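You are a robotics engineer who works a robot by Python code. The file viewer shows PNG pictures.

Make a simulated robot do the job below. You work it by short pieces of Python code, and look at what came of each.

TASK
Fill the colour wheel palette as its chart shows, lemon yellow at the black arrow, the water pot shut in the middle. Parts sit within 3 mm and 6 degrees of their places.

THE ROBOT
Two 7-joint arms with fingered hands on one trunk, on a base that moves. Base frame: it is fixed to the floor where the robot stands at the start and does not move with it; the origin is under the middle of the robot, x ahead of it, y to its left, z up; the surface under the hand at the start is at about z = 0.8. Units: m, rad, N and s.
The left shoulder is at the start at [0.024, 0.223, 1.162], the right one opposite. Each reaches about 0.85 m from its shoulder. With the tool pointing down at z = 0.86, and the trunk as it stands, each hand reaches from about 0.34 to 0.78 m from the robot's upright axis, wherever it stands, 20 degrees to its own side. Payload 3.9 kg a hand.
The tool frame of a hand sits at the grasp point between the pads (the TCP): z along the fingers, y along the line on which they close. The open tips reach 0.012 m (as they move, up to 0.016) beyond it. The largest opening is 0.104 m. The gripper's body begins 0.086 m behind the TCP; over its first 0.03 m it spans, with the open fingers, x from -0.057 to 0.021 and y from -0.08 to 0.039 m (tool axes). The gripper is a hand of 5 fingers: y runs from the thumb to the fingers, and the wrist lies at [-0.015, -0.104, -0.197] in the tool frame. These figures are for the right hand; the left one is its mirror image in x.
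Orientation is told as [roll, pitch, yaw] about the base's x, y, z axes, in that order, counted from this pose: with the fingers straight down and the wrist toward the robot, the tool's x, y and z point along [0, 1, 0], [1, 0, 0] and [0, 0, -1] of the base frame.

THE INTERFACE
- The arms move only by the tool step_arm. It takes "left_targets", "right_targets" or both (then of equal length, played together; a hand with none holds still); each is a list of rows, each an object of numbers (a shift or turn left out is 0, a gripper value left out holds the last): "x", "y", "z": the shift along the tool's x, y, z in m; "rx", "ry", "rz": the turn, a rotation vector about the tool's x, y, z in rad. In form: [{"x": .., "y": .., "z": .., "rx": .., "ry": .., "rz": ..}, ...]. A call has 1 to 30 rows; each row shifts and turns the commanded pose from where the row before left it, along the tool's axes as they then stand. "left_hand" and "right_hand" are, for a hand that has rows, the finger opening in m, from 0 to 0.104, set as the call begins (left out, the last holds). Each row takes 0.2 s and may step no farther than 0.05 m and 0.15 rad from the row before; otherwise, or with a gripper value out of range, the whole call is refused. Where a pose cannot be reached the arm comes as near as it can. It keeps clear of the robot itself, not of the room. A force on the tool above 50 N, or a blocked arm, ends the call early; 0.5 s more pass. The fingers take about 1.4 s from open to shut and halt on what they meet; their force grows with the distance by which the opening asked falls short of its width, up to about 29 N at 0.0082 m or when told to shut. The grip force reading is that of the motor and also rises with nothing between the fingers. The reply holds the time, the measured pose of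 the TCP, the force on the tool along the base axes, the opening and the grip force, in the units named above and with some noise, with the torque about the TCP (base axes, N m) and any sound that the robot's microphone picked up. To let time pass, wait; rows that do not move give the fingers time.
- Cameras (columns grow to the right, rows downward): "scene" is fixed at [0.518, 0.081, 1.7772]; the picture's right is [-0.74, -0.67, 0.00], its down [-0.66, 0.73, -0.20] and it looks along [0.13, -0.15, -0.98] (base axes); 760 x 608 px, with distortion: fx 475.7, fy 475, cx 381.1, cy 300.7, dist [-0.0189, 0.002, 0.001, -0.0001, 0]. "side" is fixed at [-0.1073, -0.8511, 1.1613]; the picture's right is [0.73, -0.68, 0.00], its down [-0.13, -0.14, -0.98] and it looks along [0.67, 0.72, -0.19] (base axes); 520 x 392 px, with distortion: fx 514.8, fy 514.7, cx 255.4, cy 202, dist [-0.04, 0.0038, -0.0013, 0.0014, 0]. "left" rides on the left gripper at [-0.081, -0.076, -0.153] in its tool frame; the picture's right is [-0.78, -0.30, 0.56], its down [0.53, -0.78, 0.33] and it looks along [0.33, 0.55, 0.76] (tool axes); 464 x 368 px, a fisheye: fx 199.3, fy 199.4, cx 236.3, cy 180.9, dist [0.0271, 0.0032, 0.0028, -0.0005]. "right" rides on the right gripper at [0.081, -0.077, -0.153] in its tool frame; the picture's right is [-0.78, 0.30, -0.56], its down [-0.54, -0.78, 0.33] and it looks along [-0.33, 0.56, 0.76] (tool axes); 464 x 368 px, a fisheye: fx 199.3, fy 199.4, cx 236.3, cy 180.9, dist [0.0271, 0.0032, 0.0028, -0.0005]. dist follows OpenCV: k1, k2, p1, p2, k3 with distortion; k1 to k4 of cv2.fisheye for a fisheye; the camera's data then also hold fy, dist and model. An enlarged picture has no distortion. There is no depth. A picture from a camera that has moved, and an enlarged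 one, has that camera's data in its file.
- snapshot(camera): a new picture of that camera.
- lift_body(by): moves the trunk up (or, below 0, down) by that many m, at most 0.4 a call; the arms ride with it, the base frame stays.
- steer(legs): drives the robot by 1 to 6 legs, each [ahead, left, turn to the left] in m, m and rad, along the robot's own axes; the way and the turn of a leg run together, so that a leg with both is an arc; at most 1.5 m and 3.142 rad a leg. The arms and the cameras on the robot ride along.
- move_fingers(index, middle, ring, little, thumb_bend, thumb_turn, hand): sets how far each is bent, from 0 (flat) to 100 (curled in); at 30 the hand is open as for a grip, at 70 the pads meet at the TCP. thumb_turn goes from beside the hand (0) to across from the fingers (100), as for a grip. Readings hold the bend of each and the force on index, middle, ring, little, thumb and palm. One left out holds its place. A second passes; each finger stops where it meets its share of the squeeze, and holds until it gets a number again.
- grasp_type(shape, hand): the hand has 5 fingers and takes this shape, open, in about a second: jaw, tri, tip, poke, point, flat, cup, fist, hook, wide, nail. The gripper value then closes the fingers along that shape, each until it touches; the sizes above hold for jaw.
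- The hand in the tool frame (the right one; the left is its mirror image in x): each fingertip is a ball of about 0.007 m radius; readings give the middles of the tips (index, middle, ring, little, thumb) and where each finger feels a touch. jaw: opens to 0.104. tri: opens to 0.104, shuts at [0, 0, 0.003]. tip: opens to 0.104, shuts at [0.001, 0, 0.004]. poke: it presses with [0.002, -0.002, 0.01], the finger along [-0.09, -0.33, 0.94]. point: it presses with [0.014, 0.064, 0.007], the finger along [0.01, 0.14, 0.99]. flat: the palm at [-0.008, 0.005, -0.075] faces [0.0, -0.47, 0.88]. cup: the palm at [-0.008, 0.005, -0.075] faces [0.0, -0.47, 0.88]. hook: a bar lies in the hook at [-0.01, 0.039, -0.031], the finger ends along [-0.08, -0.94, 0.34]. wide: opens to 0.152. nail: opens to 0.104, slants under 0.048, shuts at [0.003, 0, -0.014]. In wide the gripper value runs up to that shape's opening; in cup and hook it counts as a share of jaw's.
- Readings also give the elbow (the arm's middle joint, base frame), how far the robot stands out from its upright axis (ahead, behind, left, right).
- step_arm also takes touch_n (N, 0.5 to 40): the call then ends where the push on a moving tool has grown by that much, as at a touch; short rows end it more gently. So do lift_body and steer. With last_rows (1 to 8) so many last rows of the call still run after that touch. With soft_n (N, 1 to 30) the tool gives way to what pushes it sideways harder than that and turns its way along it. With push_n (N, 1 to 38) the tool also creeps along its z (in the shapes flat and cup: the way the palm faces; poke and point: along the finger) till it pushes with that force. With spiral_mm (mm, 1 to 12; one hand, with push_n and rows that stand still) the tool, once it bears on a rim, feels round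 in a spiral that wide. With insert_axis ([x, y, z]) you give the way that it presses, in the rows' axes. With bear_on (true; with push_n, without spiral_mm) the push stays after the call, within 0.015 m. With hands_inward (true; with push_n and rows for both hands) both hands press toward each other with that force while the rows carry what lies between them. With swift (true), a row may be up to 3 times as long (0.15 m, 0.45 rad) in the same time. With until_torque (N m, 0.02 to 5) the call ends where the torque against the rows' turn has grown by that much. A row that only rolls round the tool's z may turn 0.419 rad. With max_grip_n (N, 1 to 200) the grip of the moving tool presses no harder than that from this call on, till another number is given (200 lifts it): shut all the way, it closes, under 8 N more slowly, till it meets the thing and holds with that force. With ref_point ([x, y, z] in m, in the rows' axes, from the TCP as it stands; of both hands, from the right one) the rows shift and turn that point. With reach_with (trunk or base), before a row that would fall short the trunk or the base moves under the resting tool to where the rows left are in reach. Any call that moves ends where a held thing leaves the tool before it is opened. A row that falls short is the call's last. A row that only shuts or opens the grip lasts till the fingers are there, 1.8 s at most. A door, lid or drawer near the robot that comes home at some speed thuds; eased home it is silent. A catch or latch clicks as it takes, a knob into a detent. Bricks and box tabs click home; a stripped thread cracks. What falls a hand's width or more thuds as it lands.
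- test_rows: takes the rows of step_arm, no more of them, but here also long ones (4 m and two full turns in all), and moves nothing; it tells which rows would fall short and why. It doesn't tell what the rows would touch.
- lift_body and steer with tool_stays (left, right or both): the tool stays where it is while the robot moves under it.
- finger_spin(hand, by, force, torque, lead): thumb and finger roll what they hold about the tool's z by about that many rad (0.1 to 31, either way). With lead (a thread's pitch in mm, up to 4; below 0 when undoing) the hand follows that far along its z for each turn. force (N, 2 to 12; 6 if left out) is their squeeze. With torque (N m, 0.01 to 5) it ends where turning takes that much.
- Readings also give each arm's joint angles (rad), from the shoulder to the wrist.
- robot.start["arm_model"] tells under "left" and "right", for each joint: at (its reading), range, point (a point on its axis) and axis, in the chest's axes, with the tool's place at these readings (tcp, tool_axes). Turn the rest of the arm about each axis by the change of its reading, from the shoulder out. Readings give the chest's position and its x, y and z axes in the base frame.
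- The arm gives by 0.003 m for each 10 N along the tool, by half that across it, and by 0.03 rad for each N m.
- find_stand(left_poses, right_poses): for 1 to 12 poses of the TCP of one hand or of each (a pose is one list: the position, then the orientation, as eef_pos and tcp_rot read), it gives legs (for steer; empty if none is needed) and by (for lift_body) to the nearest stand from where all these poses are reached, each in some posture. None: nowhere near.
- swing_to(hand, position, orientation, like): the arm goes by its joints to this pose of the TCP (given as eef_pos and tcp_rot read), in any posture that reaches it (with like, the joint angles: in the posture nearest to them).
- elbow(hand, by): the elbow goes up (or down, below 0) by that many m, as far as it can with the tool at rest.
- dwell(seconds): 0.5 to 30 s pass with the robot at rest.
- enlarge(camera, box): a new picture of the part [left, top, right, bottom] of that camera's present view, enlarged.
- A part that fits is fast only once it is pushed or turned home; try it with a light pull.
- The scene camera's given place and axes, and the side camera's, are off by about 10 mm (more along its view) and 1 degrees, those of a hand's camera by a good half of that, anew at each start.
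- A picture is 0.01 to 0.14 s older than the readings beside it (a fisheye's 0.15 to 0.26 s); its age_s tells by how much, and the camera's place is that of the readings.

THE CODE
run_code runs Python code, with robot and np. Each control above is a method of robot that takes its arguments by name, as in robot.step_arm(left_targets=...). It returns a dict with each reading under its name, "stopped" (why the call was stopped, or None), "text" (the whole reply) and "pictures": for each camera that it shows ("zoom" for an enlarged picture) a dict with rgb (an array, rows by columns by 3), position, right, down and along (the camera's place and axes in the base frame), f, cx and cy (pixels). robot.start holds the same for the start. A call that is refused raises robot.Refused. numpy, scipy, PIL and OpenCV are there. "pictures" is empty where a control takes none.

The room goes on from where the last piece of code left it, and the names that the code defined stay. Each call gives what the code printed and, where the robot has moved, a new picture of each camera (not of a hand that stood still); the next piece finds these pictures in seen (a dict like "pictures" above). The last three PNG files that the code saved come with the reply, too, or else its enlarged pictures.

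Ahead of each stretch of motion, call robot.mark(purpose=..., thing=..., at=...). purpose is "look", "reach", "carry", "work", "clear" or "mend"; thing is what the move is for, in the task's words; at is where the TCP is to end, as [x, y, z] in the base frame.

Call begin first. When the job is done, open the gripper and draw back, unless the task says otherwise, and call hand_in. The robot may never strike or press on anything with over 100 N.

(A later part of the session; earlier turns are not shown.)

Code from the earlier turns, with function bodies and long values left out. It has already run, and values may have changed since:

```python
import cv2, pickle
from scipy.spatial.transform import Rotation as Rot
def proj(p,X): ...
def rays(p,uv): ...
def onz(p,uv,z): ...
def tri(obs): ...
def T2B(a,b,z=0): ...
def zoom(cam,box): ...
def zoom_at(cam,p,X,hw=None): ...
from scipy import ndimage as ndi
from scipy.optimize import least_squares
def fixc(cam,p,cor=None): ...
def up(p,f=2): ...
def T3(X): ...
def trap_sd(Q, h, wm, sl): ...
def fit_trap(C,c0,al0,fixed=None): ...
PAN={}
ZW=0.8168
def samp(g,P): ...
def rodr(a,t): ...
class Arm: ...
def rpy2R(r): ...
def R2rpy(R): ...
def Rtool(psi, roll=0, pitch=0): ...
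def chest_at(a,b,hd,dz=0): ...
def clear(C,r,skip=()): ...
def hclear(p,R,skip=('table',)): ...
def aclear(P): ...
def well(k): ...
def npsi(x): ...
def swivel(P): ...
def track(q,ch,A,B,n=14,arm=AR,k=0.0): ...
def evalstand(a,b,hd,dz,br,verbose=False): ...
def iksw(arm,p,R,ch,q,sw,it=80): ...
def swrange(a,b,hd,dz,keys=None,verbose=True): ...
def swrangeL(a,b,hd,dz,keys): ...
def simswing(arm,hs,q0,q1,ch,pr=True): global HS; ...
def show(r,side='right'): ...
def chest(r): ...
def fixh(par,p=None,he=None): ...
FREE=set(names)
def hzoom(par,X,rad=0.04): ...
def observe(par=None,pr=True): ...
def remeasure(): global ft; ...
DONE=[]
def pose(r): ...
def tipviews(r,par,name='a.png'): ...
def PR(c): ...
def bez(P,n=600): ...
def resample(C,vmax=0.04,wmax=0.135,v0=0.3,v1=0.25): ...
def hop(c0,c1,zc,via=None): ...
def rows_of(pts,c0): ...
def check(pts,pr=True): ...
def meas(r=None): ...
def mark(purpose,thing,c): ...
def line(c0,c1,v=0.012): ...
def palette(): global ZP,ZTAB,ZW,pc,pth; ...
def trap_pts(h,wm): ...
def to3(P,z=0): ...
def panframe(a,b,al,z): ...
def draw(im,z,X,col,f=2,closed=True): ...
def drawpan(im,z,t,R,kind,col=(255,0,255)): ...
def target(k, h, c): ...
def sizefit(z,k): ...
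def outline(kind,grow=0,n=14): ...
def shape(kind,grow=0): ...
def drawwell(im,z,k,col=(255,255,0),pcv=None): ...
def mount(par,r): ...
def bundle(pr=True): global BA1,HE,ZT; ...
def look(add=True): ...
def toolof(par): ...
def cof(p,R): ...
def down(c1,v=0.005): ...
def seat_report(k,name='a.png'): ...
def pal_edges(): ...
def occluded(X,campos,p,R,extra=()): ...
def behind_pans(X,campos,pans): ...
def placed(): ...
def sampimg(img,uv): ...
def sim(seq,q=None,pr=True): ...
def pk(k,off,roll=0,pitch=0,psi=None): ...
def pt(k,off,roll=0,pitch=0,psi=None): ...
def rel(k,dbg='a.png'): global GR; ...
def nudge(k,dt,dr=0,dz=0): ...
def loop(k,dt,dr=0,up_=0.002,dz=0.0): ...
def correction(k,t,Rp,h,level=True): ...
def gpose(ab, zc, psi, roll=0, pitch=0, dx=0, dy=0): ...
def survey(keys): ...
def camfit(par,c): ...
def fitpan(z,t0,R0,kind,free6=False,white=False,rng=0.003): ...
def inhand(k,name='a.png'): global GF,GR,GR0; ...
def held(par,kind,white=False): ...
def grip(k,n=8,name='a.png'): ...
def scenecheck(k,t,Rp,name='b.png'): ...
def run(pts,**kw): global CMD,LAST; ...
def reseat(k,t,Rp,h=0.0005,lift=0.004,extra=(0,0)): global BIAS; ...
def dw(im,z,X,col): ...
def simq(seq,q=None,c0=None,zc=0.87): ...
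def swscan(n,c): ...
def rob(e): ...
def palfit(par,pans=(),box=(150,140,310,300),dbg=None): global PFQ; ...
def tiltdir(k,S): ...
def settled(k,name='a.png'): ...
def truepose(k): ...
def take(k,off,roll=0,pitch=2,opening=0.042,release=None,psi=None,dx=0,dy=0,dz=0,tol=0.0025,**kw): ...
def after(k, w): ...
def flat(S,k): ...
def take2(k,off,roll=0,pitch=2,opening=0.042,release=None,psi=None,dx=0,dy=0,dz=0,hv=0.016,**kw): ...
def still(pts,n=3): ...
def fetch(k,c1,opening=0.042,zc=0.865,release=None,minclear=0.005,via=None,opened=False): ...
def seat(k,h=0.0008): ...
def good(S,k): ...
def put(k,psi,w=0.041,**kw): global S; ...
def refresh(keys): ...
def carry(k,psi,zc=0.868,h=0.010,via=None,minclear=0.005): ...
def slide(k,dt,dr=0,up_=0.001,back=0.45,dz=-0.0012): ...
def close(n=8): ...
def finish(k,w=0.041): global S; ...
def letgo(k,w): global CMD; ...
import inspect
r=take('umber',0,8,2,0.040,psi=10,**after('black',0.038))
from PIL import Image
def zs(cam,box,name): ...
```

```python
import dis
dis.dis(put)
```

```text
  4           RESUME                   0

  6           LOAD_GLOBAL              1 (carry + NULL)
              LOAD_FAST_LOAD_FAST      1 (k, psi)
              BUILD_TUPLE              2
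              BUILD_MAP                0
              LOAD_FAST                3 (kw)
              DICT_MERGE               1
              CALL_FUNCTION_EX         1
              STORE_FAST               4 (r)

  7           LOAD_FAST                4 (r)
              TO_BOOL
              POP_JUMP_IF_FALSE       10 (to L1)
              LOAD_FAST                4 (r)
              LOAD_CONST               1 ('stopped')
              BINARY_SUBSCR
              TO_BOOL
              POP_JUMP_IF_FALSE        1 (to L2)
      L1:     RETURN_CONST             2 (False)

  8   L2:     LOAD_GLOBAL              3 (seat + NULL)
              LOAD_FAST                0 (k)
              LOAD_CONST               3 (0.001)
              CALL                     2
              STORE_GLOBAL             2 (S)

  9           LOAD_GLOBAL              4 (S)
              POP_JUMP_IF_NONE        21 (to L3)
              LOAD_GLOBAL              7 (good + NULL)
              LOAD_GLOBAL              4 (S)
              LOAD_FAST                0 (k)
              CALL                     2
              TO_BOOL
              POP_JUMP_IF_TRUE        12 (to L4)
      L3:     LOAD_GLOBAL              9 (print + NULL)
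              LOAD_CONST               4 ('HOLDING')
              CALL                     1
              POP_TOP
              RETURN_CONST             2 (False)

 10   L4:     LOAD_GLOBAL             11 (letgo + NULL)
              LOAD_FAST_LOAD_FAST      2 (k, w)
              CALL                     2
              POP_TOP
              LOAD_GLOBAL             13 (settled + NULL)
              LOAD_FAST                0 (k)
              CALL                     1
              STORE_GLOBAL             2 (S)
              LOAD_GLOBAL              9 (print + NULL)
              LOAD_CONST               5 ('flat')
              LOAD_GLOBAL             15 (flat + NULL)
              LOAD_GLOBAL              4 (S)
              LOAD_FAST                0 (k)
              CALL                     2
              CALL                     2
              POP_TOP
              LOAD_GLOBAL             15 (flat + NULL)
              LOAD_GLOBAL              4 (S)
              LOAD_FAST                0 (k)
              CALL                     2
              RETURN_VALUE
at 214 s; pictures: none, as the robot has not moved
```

```python
par=look(); w=well('umber'); x,sd=camfit(par,T2B(w[0],w[1],ZP+0.0145))
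t,Rp,d,info=rel('umber','b.png'); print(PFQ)
src=inspect.getsource(palfit); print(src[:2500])
```

```text
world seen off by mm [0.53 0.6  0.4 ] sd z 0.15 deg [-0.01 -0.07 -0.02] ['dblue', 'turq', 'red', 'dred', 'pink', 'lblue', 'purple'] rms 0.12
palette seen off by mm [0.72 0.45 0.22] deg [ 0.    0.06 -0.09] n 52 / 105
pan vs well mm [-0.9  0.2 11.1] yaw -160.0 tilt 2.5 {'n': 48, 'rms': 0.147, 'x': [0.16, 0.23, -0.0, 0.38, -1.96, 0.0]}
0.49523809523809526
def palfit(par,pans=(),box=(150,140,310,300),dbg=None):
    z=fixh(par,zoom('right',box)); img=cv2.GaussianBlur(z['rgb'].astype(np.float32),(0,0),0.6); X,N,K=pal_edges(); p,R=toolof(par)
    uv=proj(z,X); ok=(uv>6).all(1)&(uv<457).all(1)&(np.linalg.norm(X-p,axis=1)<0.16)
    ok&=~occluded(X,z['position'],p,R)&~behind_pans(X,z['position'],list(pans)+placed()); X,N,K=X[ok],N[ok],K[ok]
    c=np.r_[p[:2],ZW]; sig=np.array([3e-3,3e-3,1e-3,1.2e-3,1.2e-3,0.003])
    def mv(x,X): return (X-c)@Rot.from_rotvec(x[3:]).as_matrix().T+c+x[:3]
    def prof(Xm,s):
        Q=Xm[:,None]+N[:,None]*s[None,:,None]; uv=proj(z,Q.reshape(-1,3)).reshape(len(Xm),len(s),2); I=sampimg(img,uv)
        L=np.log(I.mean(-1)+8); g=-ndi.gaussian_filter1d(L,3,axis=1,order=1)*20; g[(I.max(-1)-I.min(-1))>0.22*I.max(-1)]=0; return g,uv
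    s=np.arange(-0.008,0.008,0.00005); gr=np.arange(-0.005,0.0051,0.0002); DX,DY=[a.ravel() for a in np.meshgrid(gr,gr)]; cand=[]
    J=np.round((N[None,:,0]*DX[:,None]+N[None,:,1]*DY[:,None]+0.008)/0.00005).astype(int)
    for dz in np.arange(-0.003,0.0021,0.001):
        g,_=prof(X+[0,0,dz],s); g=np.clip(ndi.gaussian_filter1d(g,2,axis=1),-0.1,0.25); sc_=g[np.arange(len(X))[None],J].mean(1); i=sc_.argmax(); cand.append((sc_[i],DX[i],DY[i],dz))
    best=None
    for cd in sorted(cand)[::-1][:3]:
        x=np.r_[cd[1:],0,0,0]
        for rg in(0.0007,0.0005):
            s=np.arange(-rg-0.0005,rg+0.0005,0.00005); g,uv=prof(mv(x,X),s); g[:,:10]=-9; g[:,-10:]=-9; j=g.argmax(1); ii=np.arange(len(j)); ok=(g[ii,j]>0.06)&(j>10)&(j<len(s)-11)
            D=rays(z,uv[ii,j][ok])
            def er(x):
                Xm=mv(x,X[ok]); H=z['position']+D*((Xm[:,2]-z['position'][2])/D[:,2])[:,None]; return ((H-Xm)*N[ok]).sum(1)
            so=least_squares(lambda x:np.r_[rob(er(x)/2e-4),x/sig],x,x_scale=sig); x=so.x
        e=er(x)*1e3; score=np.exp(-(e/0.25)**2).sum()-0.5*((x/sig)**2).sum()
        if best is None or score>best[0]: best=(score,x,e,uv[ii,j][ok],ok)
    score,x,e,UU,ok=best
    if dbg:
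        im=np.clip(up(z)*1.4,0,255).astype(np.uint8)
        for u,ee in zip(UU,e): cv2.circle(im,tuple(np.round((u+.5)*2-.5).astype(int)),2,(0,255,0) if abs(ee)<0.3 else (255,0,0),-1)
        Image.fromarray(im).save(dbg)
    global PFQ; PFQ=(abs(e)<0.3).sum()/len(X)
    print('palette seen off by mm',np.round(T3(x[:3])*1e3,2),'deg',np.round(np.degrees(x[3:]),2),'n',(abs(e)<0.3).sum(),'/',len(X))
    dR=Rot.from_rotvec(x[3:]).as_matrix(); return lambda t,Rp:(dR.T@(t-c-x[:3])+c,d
at 214 s; pictures: b.png
```

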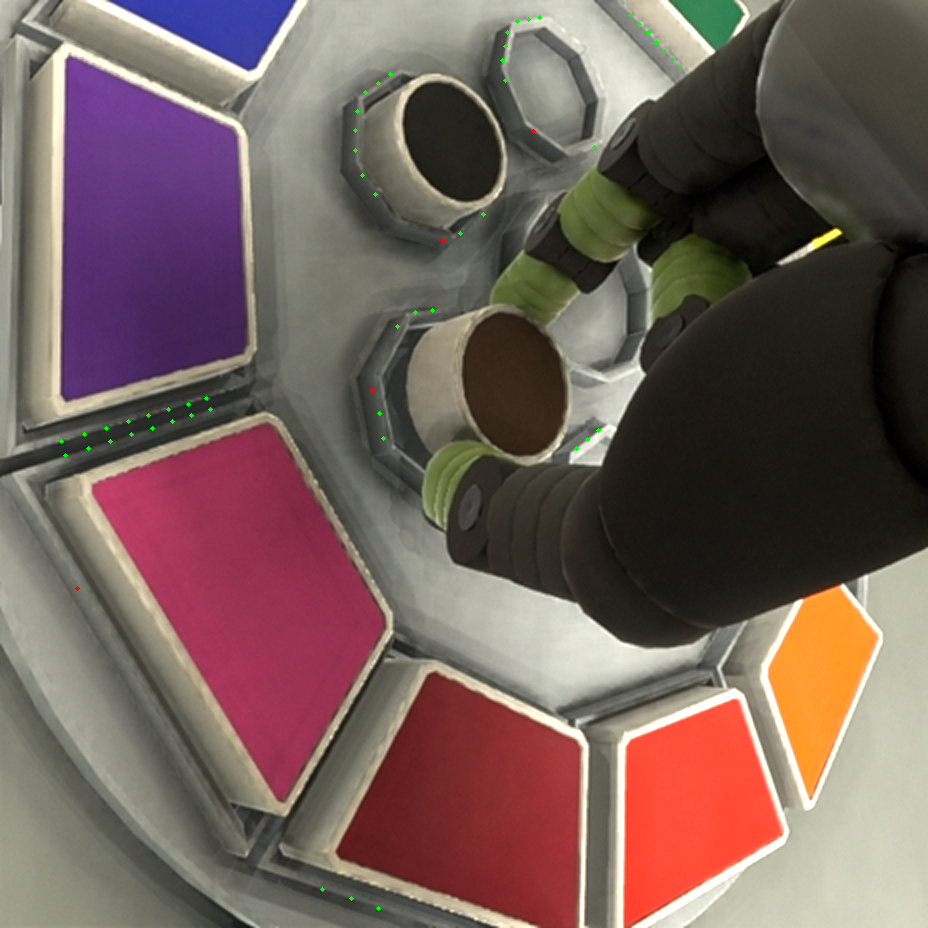

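```python
palfit_old=palfit
def palfit(par,pans=(),box=(150,140,310,300),dbg=None):
    global PFQ
    p,R=toolof(par); c=np.r_[p[:2],ZW]; x0,sd=camfit(par,c)
    if sd[:3].max()>0.0006: return palfit_old(par,pans,box,dbg)
    z=fixh(par,zoom('right',box)); img=cv2.GaussianBlur(z['rgb'].astype(np.float32),(0,0),0.6); X,N,K=pal_edges()
    uv=proj(z,X); ok=(uv>6).all(1)&(uv<457).all(1)&(np.linalg.norm(X-p,axis=1)<0.16)
    ok&=~occluded(X,z['position'],p,R)&~behind_pans(X,z['position'],list(pans)+placed()); X,N,K=X[ok],N[ok],K[ok]
    sig=np.array([1.2e-4,1.2e-4,1.2e-4,4e-4,4e-4,6e-4])
    def mv(x,X): return (X-c)@Rot.from_rotvec(x[3:]).as_matrix().T+c+x[:3]
    x=x0.copy()
    for rg in(0.0007,0.0005):
        s=np.arange(-rg-0.0005,rg+0.0005,0.00005); Q=mv(x,X)[:,None]+N[:,None]*s[None,:,None]; uv=proj(z,Q.reshape(-1,3)).reshape(len(X),len(s),2); I=sampimg(img,uv)
        g=-ndi.gaussian_filter1d(np.log(I.mean(-1)+8),3,axis=1,order=1)*20; g[(I.max(-1)-I.min(-1))>0.22*I.max(-1)]=0
        g[:,:10]=-9; g[:,-10:]=-9; j=g.argmax(1); ii=np.arange(len(j)); ok=(g[ii,j]>0.06)&(j>10)&(j<len(s)-11); UU=uv[ii,j][ok]; D=rays(z,UU)
        def er(x):
            Xm=mv(x,X[ok]); H=z['position']+D*((Xm[:,2]-z['position'][2])/D[:,2])[:,None]; return ((H-Xm)*N[ok]).sum(1)
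        x=least_squares(lambda x:np.r_[rob(er(x)/2e-4),(x-x0)/sig],x,x_scale=sig).x
    e=er(x)*1e3
    if dbg:
        im=np.clip(up(z)*1.4,0,255).astype(np.uint8)
        for u,ee in zip(UU,e): cv2.circle(im,tuple(np.round((u+.5)*2-.5).astype(int)),2,(0,255,0) if abs(ee)<0.3 else (255,0,0),-1)
        Image.fromarray(im).save(dbg)
    PFQ=1.0
    print('palette seen off by mm',np.round(T3(x[:3])*1e3,2),'deg',np.round(np.degrees(x[3:]),2),'n',(abs(e)<0.3).sum(),'/',len(X))
    dR=Rot.from_rotvec(x[3:]).as_matrix(); return lambda t,Rp:(dR.T@(t-c-x[:3])+c,dR.T@Rp)
S=seat('umber',0.001)
if S is not None and good(S,'umber'):
    letgo('umber',0.038); S=settled('umber'); print('flat',flat(S,'umber'))
else: print('HOLDING')
```

```text
world seen off by mm [0.45 0.64 0.46] sd z 0.15 deg [-0.04 -0.06 -0.06] ['dblue', 'turq', 'red', 'dred', 'pink', 'lblue', 'purple'] rms 0.13
palette seen off by mm [0.62 0.49 0.53] deg [-0.04 -0.06 -0.07] n 49 / 105
pan vs well mm [-0.7  0.1 10.7] yaw -160.0 tilt 2.4 {'n': 50, 'rms': 0.141, 'x': [0.18, 0.22, -0.0, 0.37, -1.96, 0.0]}
corr mm [ 0.7 -0.1 -9.7] deg [ 0.  0. -0.]
t 215.7 None err mm [1.3 0.  0.2] deg [-0.17 -0.21  0.2 ] F [0.3, -0.6, 0.9] w 0.0218 ff [8.1, 0.1, 0.0, 0.1, 8.6, 0.0] sw 58 
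world seen off by mm [ 0.16  1.1  -0.56] sd z 0.14 deg [-0.04  0.01  0.  ] ['dblue', 'turq', 'red', 'dred', 'pink', 'lblue', 'purple'] rms 0.18
palette seen off by mm [ 0.24  0.9  -0.55] deg [-0.04  0.01  0.01] n 35 / 98
pan vs well mm [1.1 0.3 1.2] yaw -160.0 tilt 2.8 {'n': 48, 'rms': 0.167, 'x': [0.03, 0.62, -0.0, 0.92, -2.04, 0.0]}
radial, tangential: offset [-1.1  0.2] top leans deg [1.9 2.1]
HOLDING
at 216 s; pictures: scene, right, side, b.png, a.png
```

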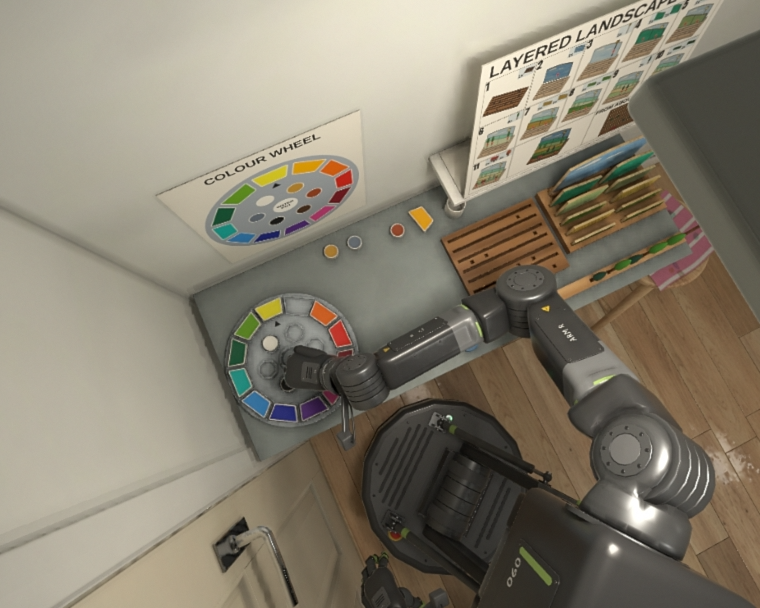

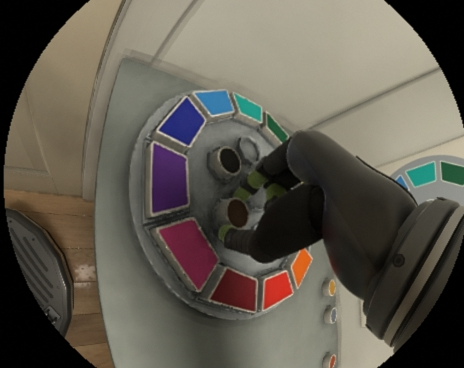

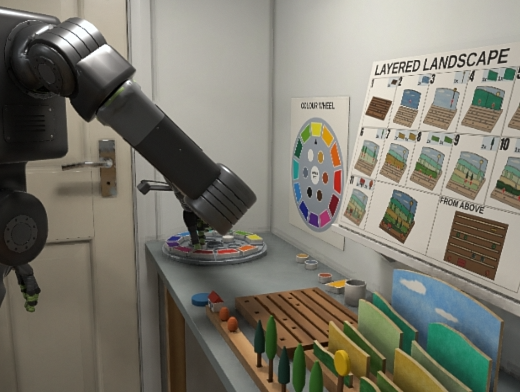

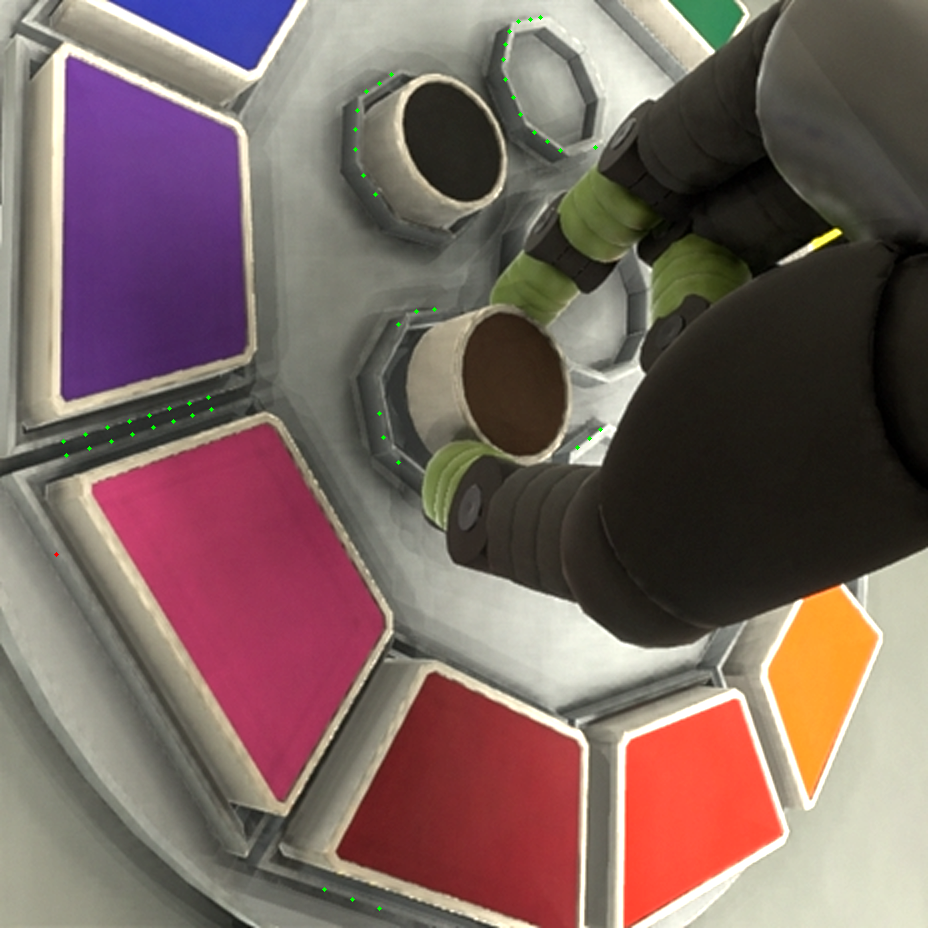

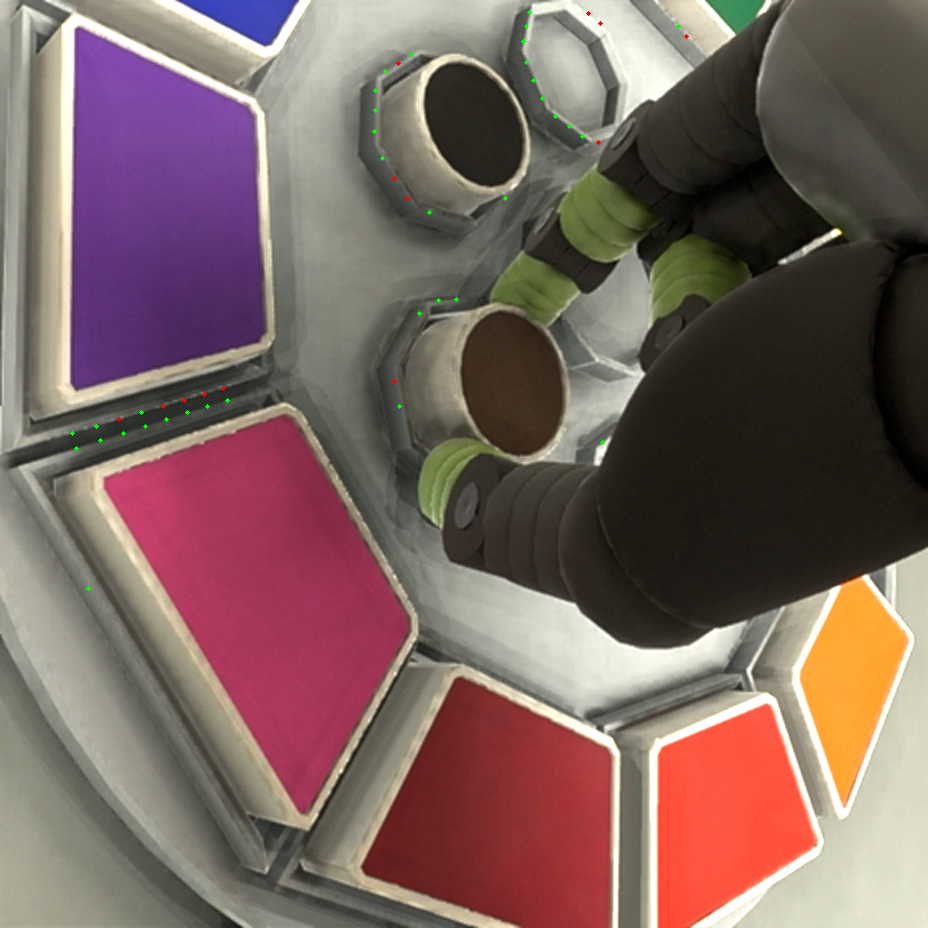

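```python
letgo('umber',0.038); S=settled('umber','b.png'); ok=flat(S,'umber'); print('flat',ok)
if ok: print(take('grey',0,22,2,0.040,psi=60,**after('umber',0.038)))
```

```text
t 217.3 None err mm [ 1.4 -0.1 -0. ] deg [-0.35 -0.16  0.26] F [0.3, -0.6, 0.4] w 0.0379 ff [0.0, 0.1, 0.0, 0.0, 0.0, 0.1] sw 58 
world seen off by mm [ 0.26  1.24 -0.54] sd z 0.15 deg [-0.1  -0.04 -0.01] ['dblue', 'turq', 'red', 'dred', 'pink', 'lblue', 'purple'] rms 0.18
palette seen off by mm [ 0.39  1.04 -0.48] deg [-0.1  -0.05  0.01] n 32 / 99
{'n': 56, 'rms': 0.142, 'x': [-0.45, 0.31, -0.0, -0.24, -1.01, -0.0]}
radial, tangential: offset [-0.5  0.3] top leans deg [-1.   0.3]
flat True
n 12 hand 0.012 back11 arm 0.064 poster jm 0.58 j4 err 0.0000 sw 85 [ 0.52  1.06 -0.91  1.57  0.56 -0.63  0.24] ['every row is in reach']
t 220.9 None err mm [-1.6 -0.8  0.1] deg [-0.28 -0.07  0.16] F [-0.2, -0.3, -0.3] w 0.0379 ff [0.0, 0.0, 0.0, 0.1, 0.1, 0.0] sw 85 
world seen off by mm [ 0.94 -0.45 -0.57] sd z 0.19 deg [-0.05  0.03 -0.  ] ['sienna', 'grey', 'ochre'] rms 0.08
true - commanded mm [-2.3 -1.5  0.1] deg [-0.17 -0.08  0.11]
t 222.3 None err mm [ 0.1 -1.1  1.6] deg [-0.28 -0.07  0.16] F [0.3, 0.0, 0.2] w 0.0278 ff [7.1, 0.1, 0.2, 0.0, 7.0, 0.0] sw 85 
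touch [0.0005, 0.0156, 0.0037] [0.0004, -0.0154, 0.0032] meanF [-0.1, 0.23, 0.03]
world seen off by mm [ 1.05 -0.34 -0.1 ] sd z 0.96 deg [-0.    0.   -0.01] ['orange'] rms 0.01
in hand mm [-2.2 -0.4  1.1] {'n': 35, 'rms': 0.284, 'x': [-0.24, 1.04, -0.0, -0.0, 0.0, 0.0]} | tilt fit [0.15, -0.1, -0.0, 0.34, 0.91, -0.0]
True
at 222 s; pictures: scene, right, side, b.png, a.png
```

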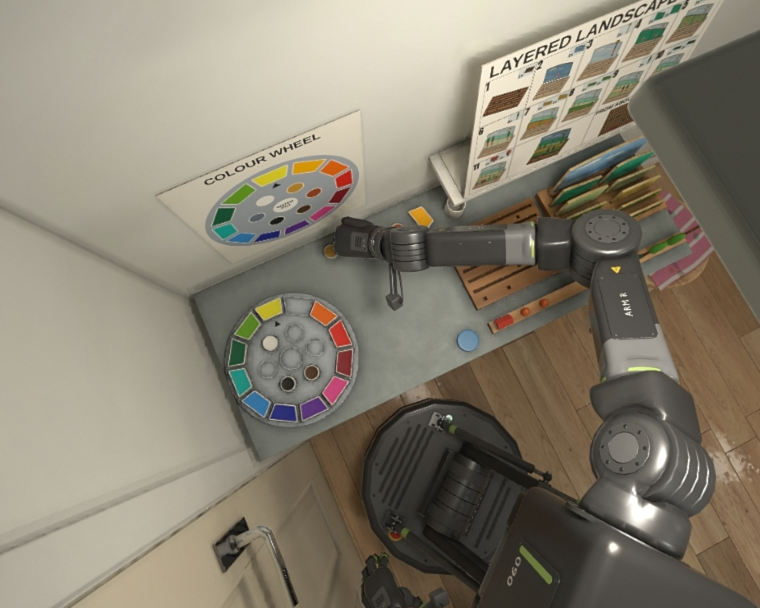

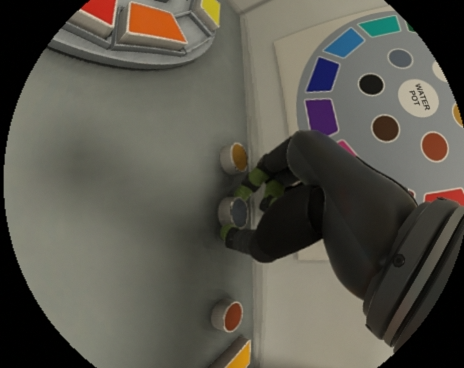

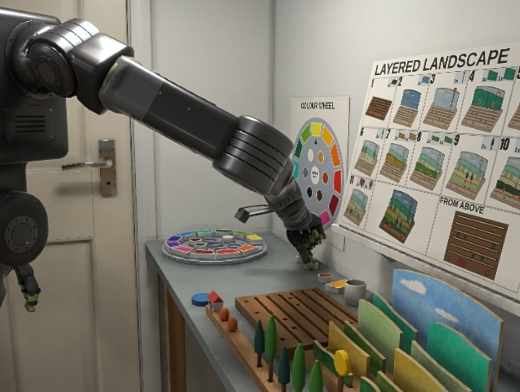

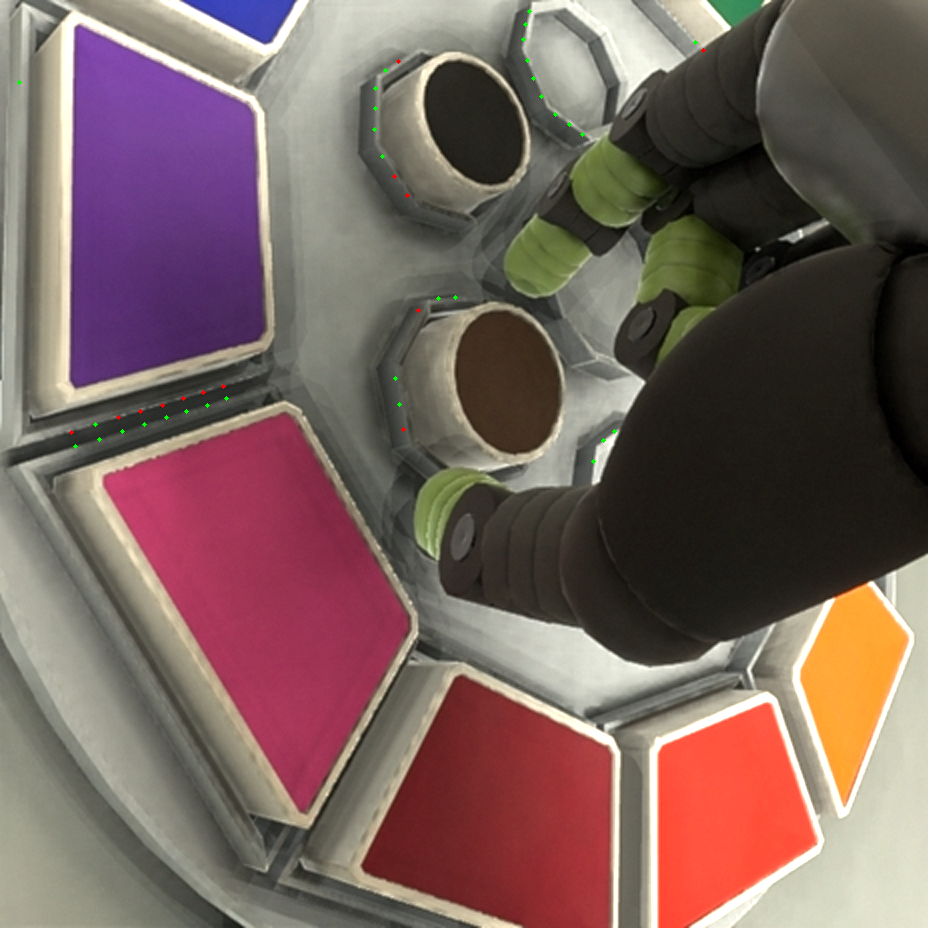

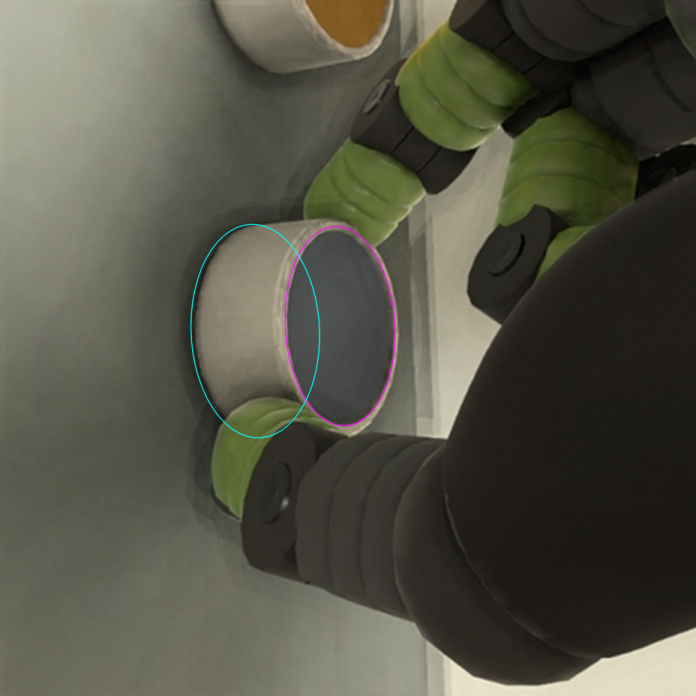

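```python
survey(['black','umber'])
print(put('grey',60,w=0.038))
```

```text
black hidden 31
umber hidden 38
n 13 hand 0.013 back11 arm 0.064 poster jm 0.72 j6 err 0.0001 sw 52 [ 0.71  0.36 -1.05  1.56  0.11 -1.25  0.51] ['every row is in reach']
t 226.3 None err mm [0.3 0.3 0.5] deg [-0.33 -0.01  0.29] F [0.1, -0.1, 0.0] w 0.026 ff [6.9, 0.0, 0.0, 0.0, 6.9, 0.0] sw 52 
world seen off by mm [ 1.21  0.87 -0.01] sd z 0.17 deg [ 0.04 -0.08 -0.06] ['dblue', 'turq', 'orange', 'lblue', 'purple'] rms 0.13
palette seen off by mm [1.37 0.66 0.07] deg [ 0.04 -0.07 -0.02] n 51 / 112
pan vs well mm [-0.4  0.1 10.1] yaw -89.9 tilt 0.7 {'n': 42, 'rms': 0.183, 'x': [0.19, -0.56, -0.0, 0.3, -0.54, 0.0]}
corr mm [ 0.4 -0.1 -9.1] deg [ 0.  0. -0.]
t 227.5 None err mm [-0.2  0.5  1.4] deg [-0.33 -0.01  0.29] F [-1.1, 0.0, 1.8] w 0.026 ff [7.0, 0.0, 0.1, 0.0, 7.3, 0.1] sw 53 
world seen off by mm [ 0.33  2.39 -0.05] sd z 0.20 deg [-0.02 -0.01 -0.05] ['dblue', 'orange', 'lblue', 'purple'] rms 0.07
palette seen off by mm [0.41 2.23 0.11] deg [-0.02  0.   -0.06] n 45 / 110
pan vs well mm [ 0.4 -0.6  1.9] yaw -89.8 tilt 5.1 {'n': 44, 'rms': 0.175, 'x': [0.39, -0.38, -0.0, -1.65, -4.64, -0.0]}
radial, tangential: offset [-0.6 -0.4] top leans deg [1.7 4.8]
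HOLDING
False
at 228 s; pictures: scene, right, side, b.png, a.png
```

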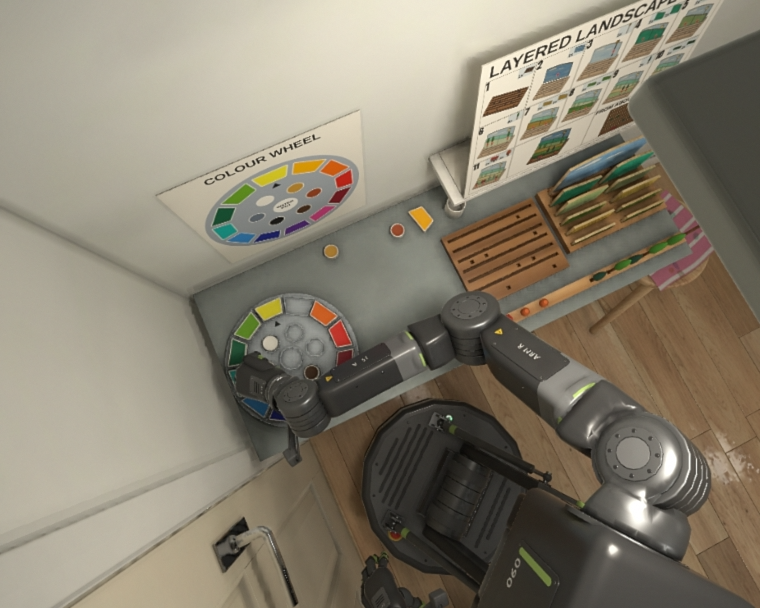

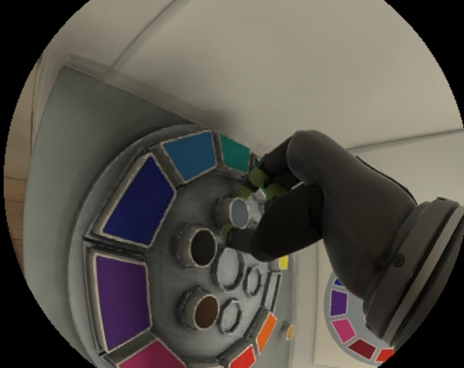

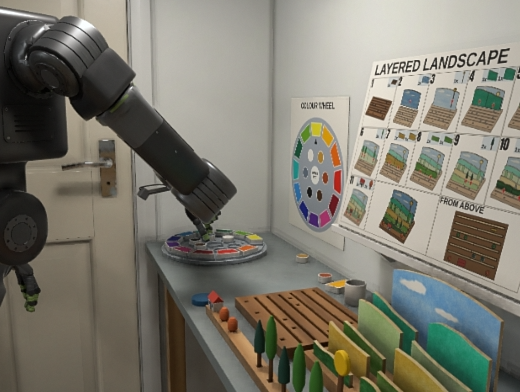

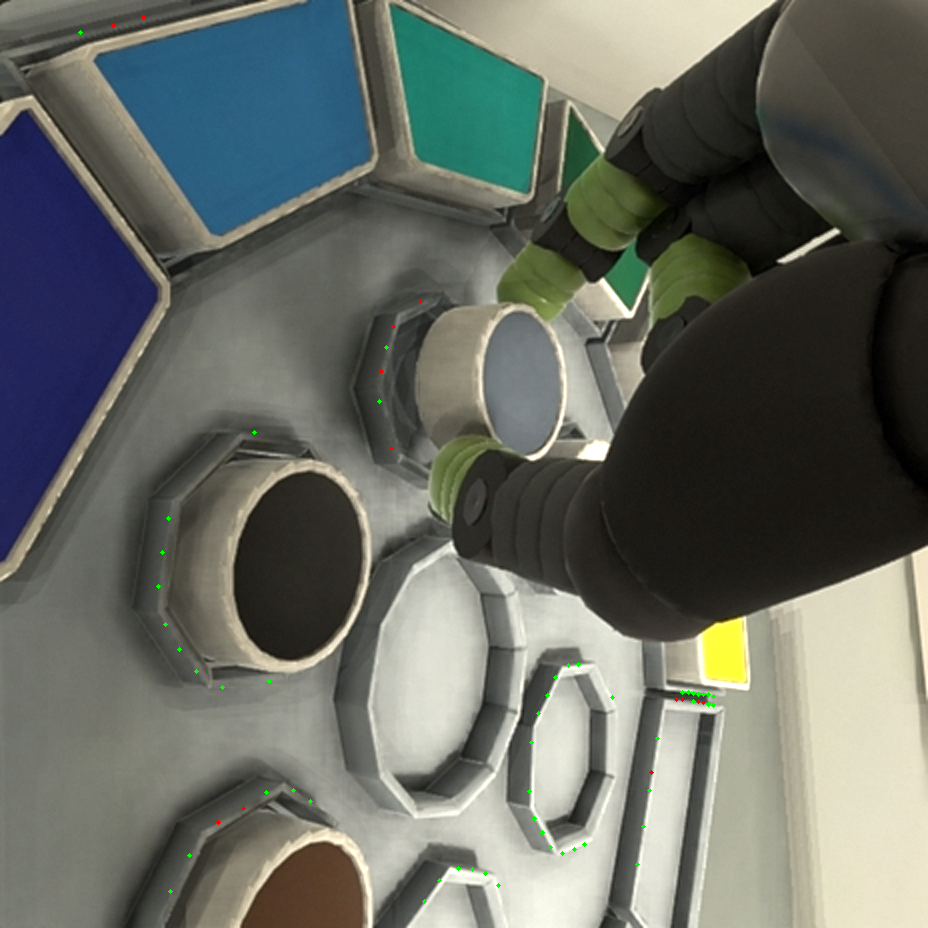

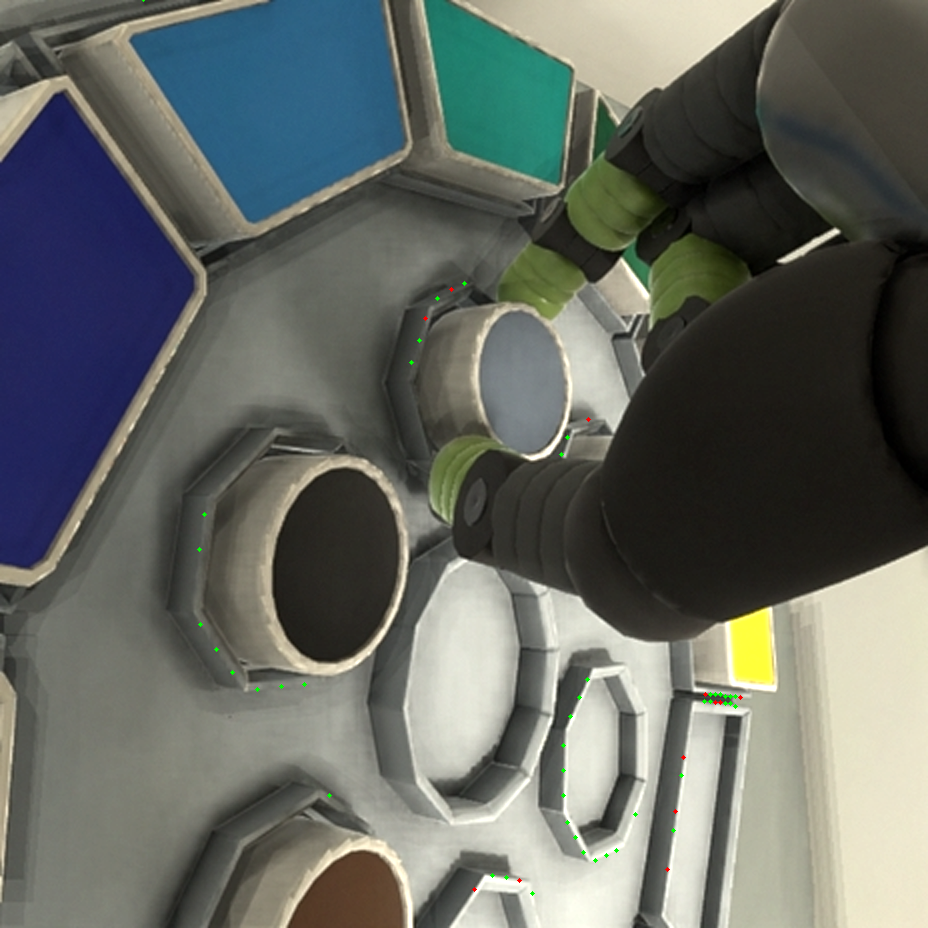

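```python
S=slide('grey',0.0015,0.0005)
print(finish('grey',0.038))
```

```text
t 228.7 None err mm [0.6 0.7 0.5] deg [-0.26 -0.01  0.1 ] F [-0.8, 0.7, 0.4] w 0.0266 ff [3.2, 0.1, 0.0, 0.0, 3.8, 0.0] sw 53 
world seen off by mm [0.58 0.28 0.75] sd z 0.22 deg [-0.09  0.   -0.12] ['dblue', 'orange', 'lblue', 'purple'] rms 0.09
palette seen off by mm [0.71 0.03 0.95] deg [-0.09  0.01 -0.1 ] n 50 / 112
pan vs well mm [-0.1 -0.   0.4] yaw -89.9 tilt 1.4 {'n': 48, 'rms': 0.154, 'x': [0.27, -0.08, -0.0, -1.13, 0.68, -0.0]}
radial, tangential: offset [-0.   0.1] top leans deg [ 1.3 -0.6]
t 230.3 None err mm [0.7 0.8 0.2] deg [-0.26 -0.01  0.1 ] F [-0.2, -1.0, 0.1] w 0.0366 ff [0.0, 0.0, 0.0, 0.1, 0.0, 0.0] sw 53 
world seen off by mm [0.58 0.4  0.69] sd z 0.22 deg [-0.07 -0.01 -0.12] ['dblue', 'orange', 'lblue', 'purple'] rms 0.11
palette seen off by mm [0.73 0.15 0.84] deg [-0.07  0.   -0.1 ] n 54 / 112
{'n': 46, 'rms': 0.168, 'x': [-0.25, -0.1, -0.0, 0.77, 0.11, 0.0]}
radial, tangential: offset [-0.2 -0.1] top leans deg [ 0.  -0.8]
flat True
True
at 230 s; pictures: scene, right, side, a.png
```

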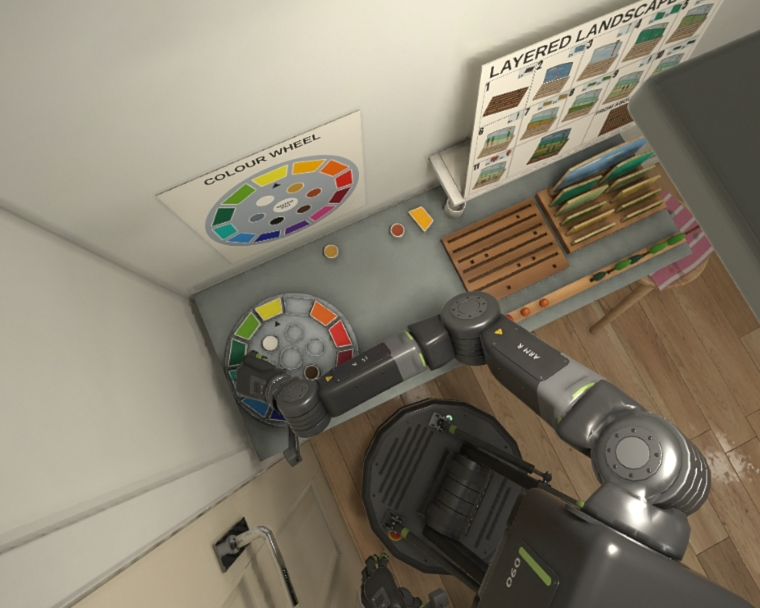

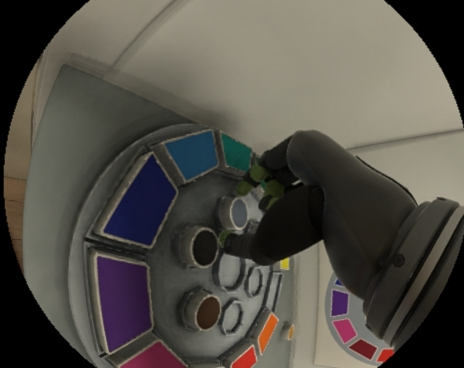

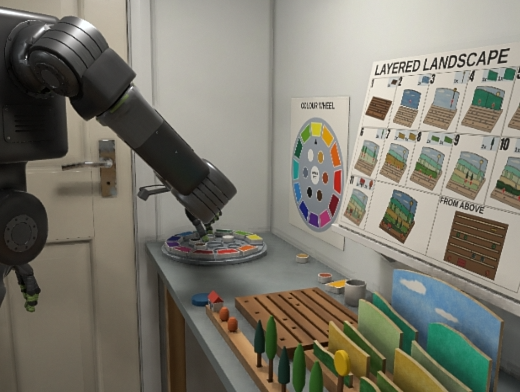

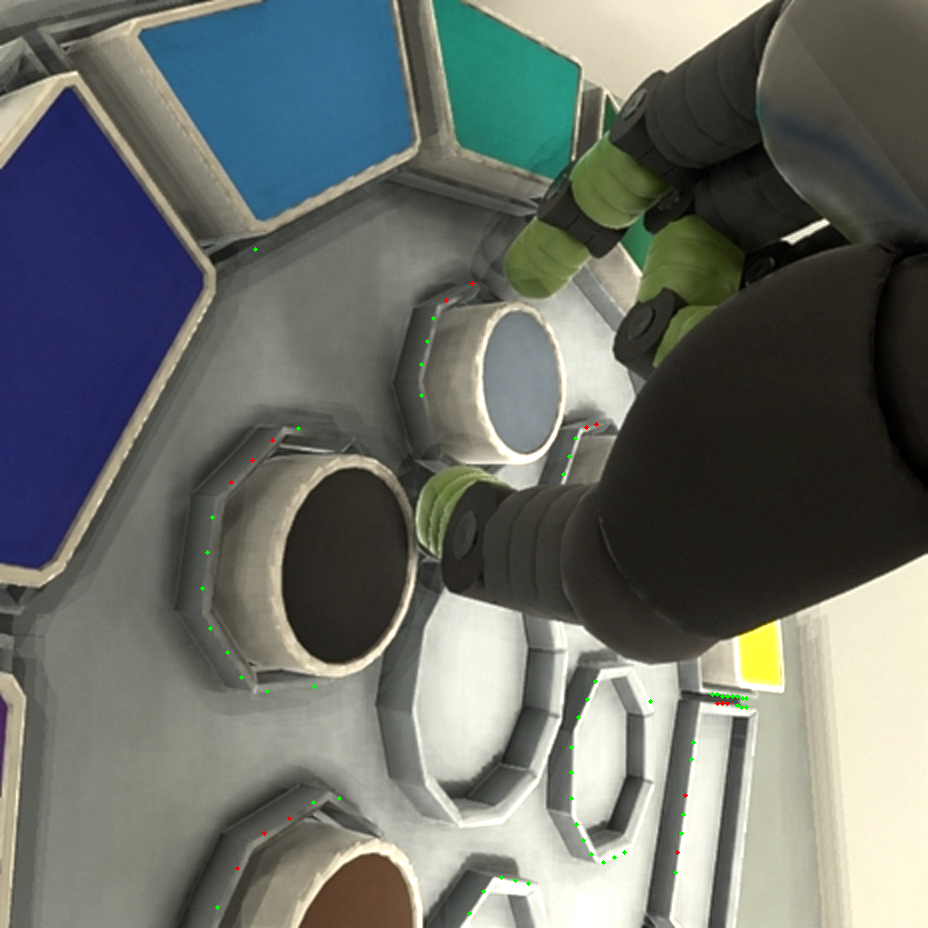

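```python
refresh(['ochre','sienna','yorange'])
print(take('ochre',0,22,2,0.040,psi=68,**after('grey',0.038)))
```

```text
ochre moved [0.05, 0.02] 0.0; sienna hidden; yorange moved [-0.06, -0.01] 0.08; 
n 12 hand 0.011 back11 arm 0.070 poster jm 0.74 j6 err 0.0000 sw 82 [ 0.64  0.96 -0.98  1.48  0.7  -0.61  0.01] ['every row is in reach']
t 234.0 None err mm [-0.3 -0.8 -0.7] deg [ 0.13 -0.12 -0.27] F [-0.2, -0.2, 0.5] w 0.0367 ff [0.0, 0.0, 0.0, 0.0, 0.0, 0.0] sw 81 
world seen off by mm [ 1.66 -0.12  0.61] sd z 0.20 deg [-0.02 -0.07 -0.  ] ['ochre', 'lemon', 'orange'] rms 0.05
true - commanded mm [-2.1 -2.1  0.1] deg [ 0.1  -0.   -0.24]
t 235.4 None err mm [-0.3 -0.2 -0.2] deg [ 0.13 -0.12 -0.27] F [0.4, 0.0, 0.4] w 0.0239 ff [7.6, 0.0, 0.1, 0.0, 7.6, 0.0] sw 81 
touch [0.0001, 0.0137, 0.0042] [-0.0006, -0.0147, 0.0024] meanF [-0.09, 0.03, 0.22]
world seen off by mm [1.13 0.69 1.54] sd z 0.57 deg [ 0.01  0.02 -0.07] ['lemon', 'orange'] rms 0.03
in hand mm [-2.1 -1.5  0.7] {'n': 33, 'rms': 0.295, 'x': [-0.54, -1.11, -0.0, -0.0, 0.0, -0.0]} | tilt fit [-0.06, 0.15, -0.0, 0.6, 0.72, -0.0]
True
at 235 s; pictures: scene, right, side, a.png
```

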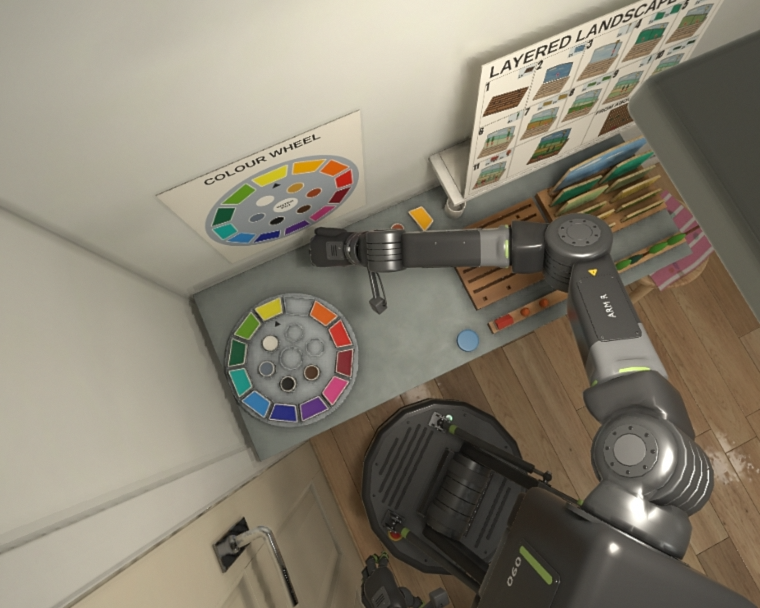

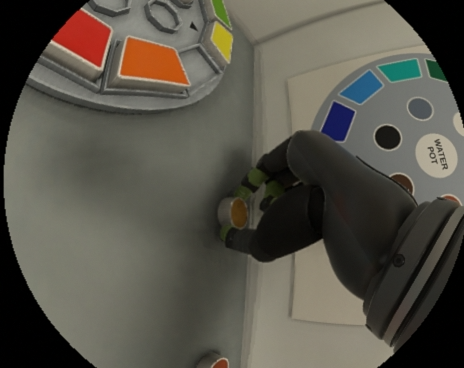

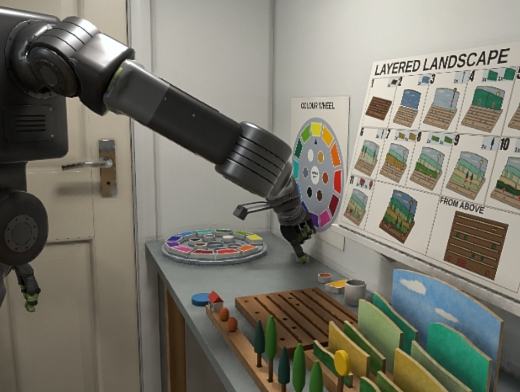

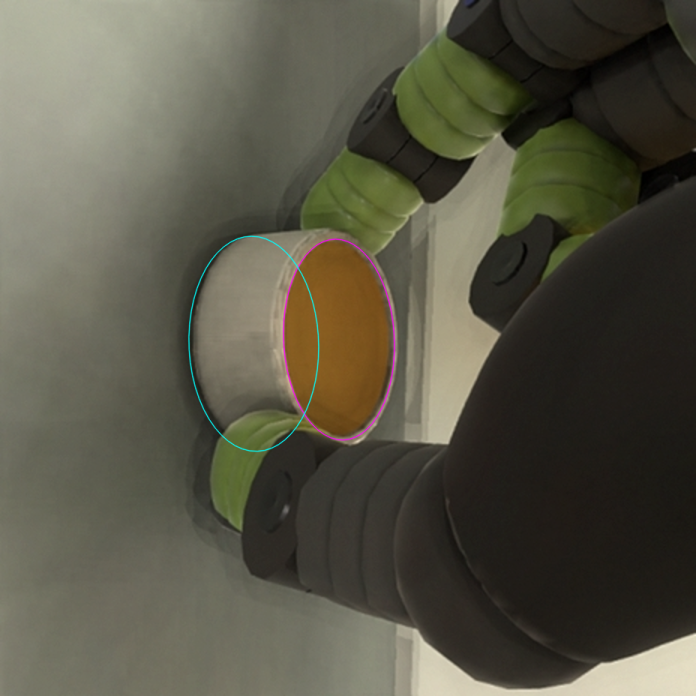

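```python
survey(['grey'])
BIAS=0.0005
print(put('ochre',60,w=0.038))
```

```text
grey in well: radial, tangential mm [-0.37, -0.43] deg 0.0 n 54
n 10 hand 0.011 back11 arm 0.069 poster jm 0.76 j4 err 0.0001 sw 59 [ 0.65  0.59 -1.    1.69  0.2  -1.16  0.47] ['every row is in reach']
t 238.8 None err mm [1.  0.  0.6] deg [ 0.04 -0.12 -0.09] F [0.0, -0.3, -1.1] w 0.0241 ff [7.5, 0.0, 0.1, 0.0, 7.6, 0.0] sw 59 
world seen off by mm [ 1.61  0.85 -0.38] sd z 0.13 deg [ 0.06 -0.02  0.03] ['dblue', 'turq', 'red', 'dred', 'pink', 'lblue', 'purple', 'white', 'grey'] rms 0.08
palette seen off by mm [ 1.78  0.86 -0.23] deg [ 0.05 -0.02  0.06] n 54 / 99
pan vs well mm [-0.6  0.8 10.5] yaw 22.0 tilt 0.3 {'n': 40, 'rms': 0.208, 'x': [0.11, -0.1, -0.0, -0.39, 0.01, 0.0]}
corr mm [ 0.1 -0.5 -9.5] deg [ 0.  0. -0.]
t 240.3 stopped in row 5 (right hand): the force on the tool changed by as much as was asked; the commanded pose now lies on the row's line, as far along as the tool got err mm [ 0.2 -0.1  2.3] deg [ 0.04 -0.12 -0.09] F [-0.3, 0.7, 0.5] w 0.024 ff [7.7, 0.1, 0.0, 0.0, 8.2, 0.0] sw 59 
world seen off by mm [1.   1.23 0.13] sd z 0.17 deg [-0.04  0.   -0.02] ['dblue', 'red', 'dred', 'pink', 'lblue', 'purple', 'grey'] rms 0.11
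palette seen off by mm [1.17 1.16 0.24] deg [-0.04  0.02 -0.  ] n 46 / 107
pan vs well mm [-0.7 -0.1  2.7] yaw 22.0 tilt 3.5 {'n': 44, 'rms': 0.197, 'x': [0.23, 0.09, -0.0, -1.74, -3.2, -0.0]}
radial, tangential: offset [-0.5 -0.4] top leans deg [-3.4  0.4]
HOLDING
False
at 240 s; pictures: scene, right, side, b.png, a.png
```

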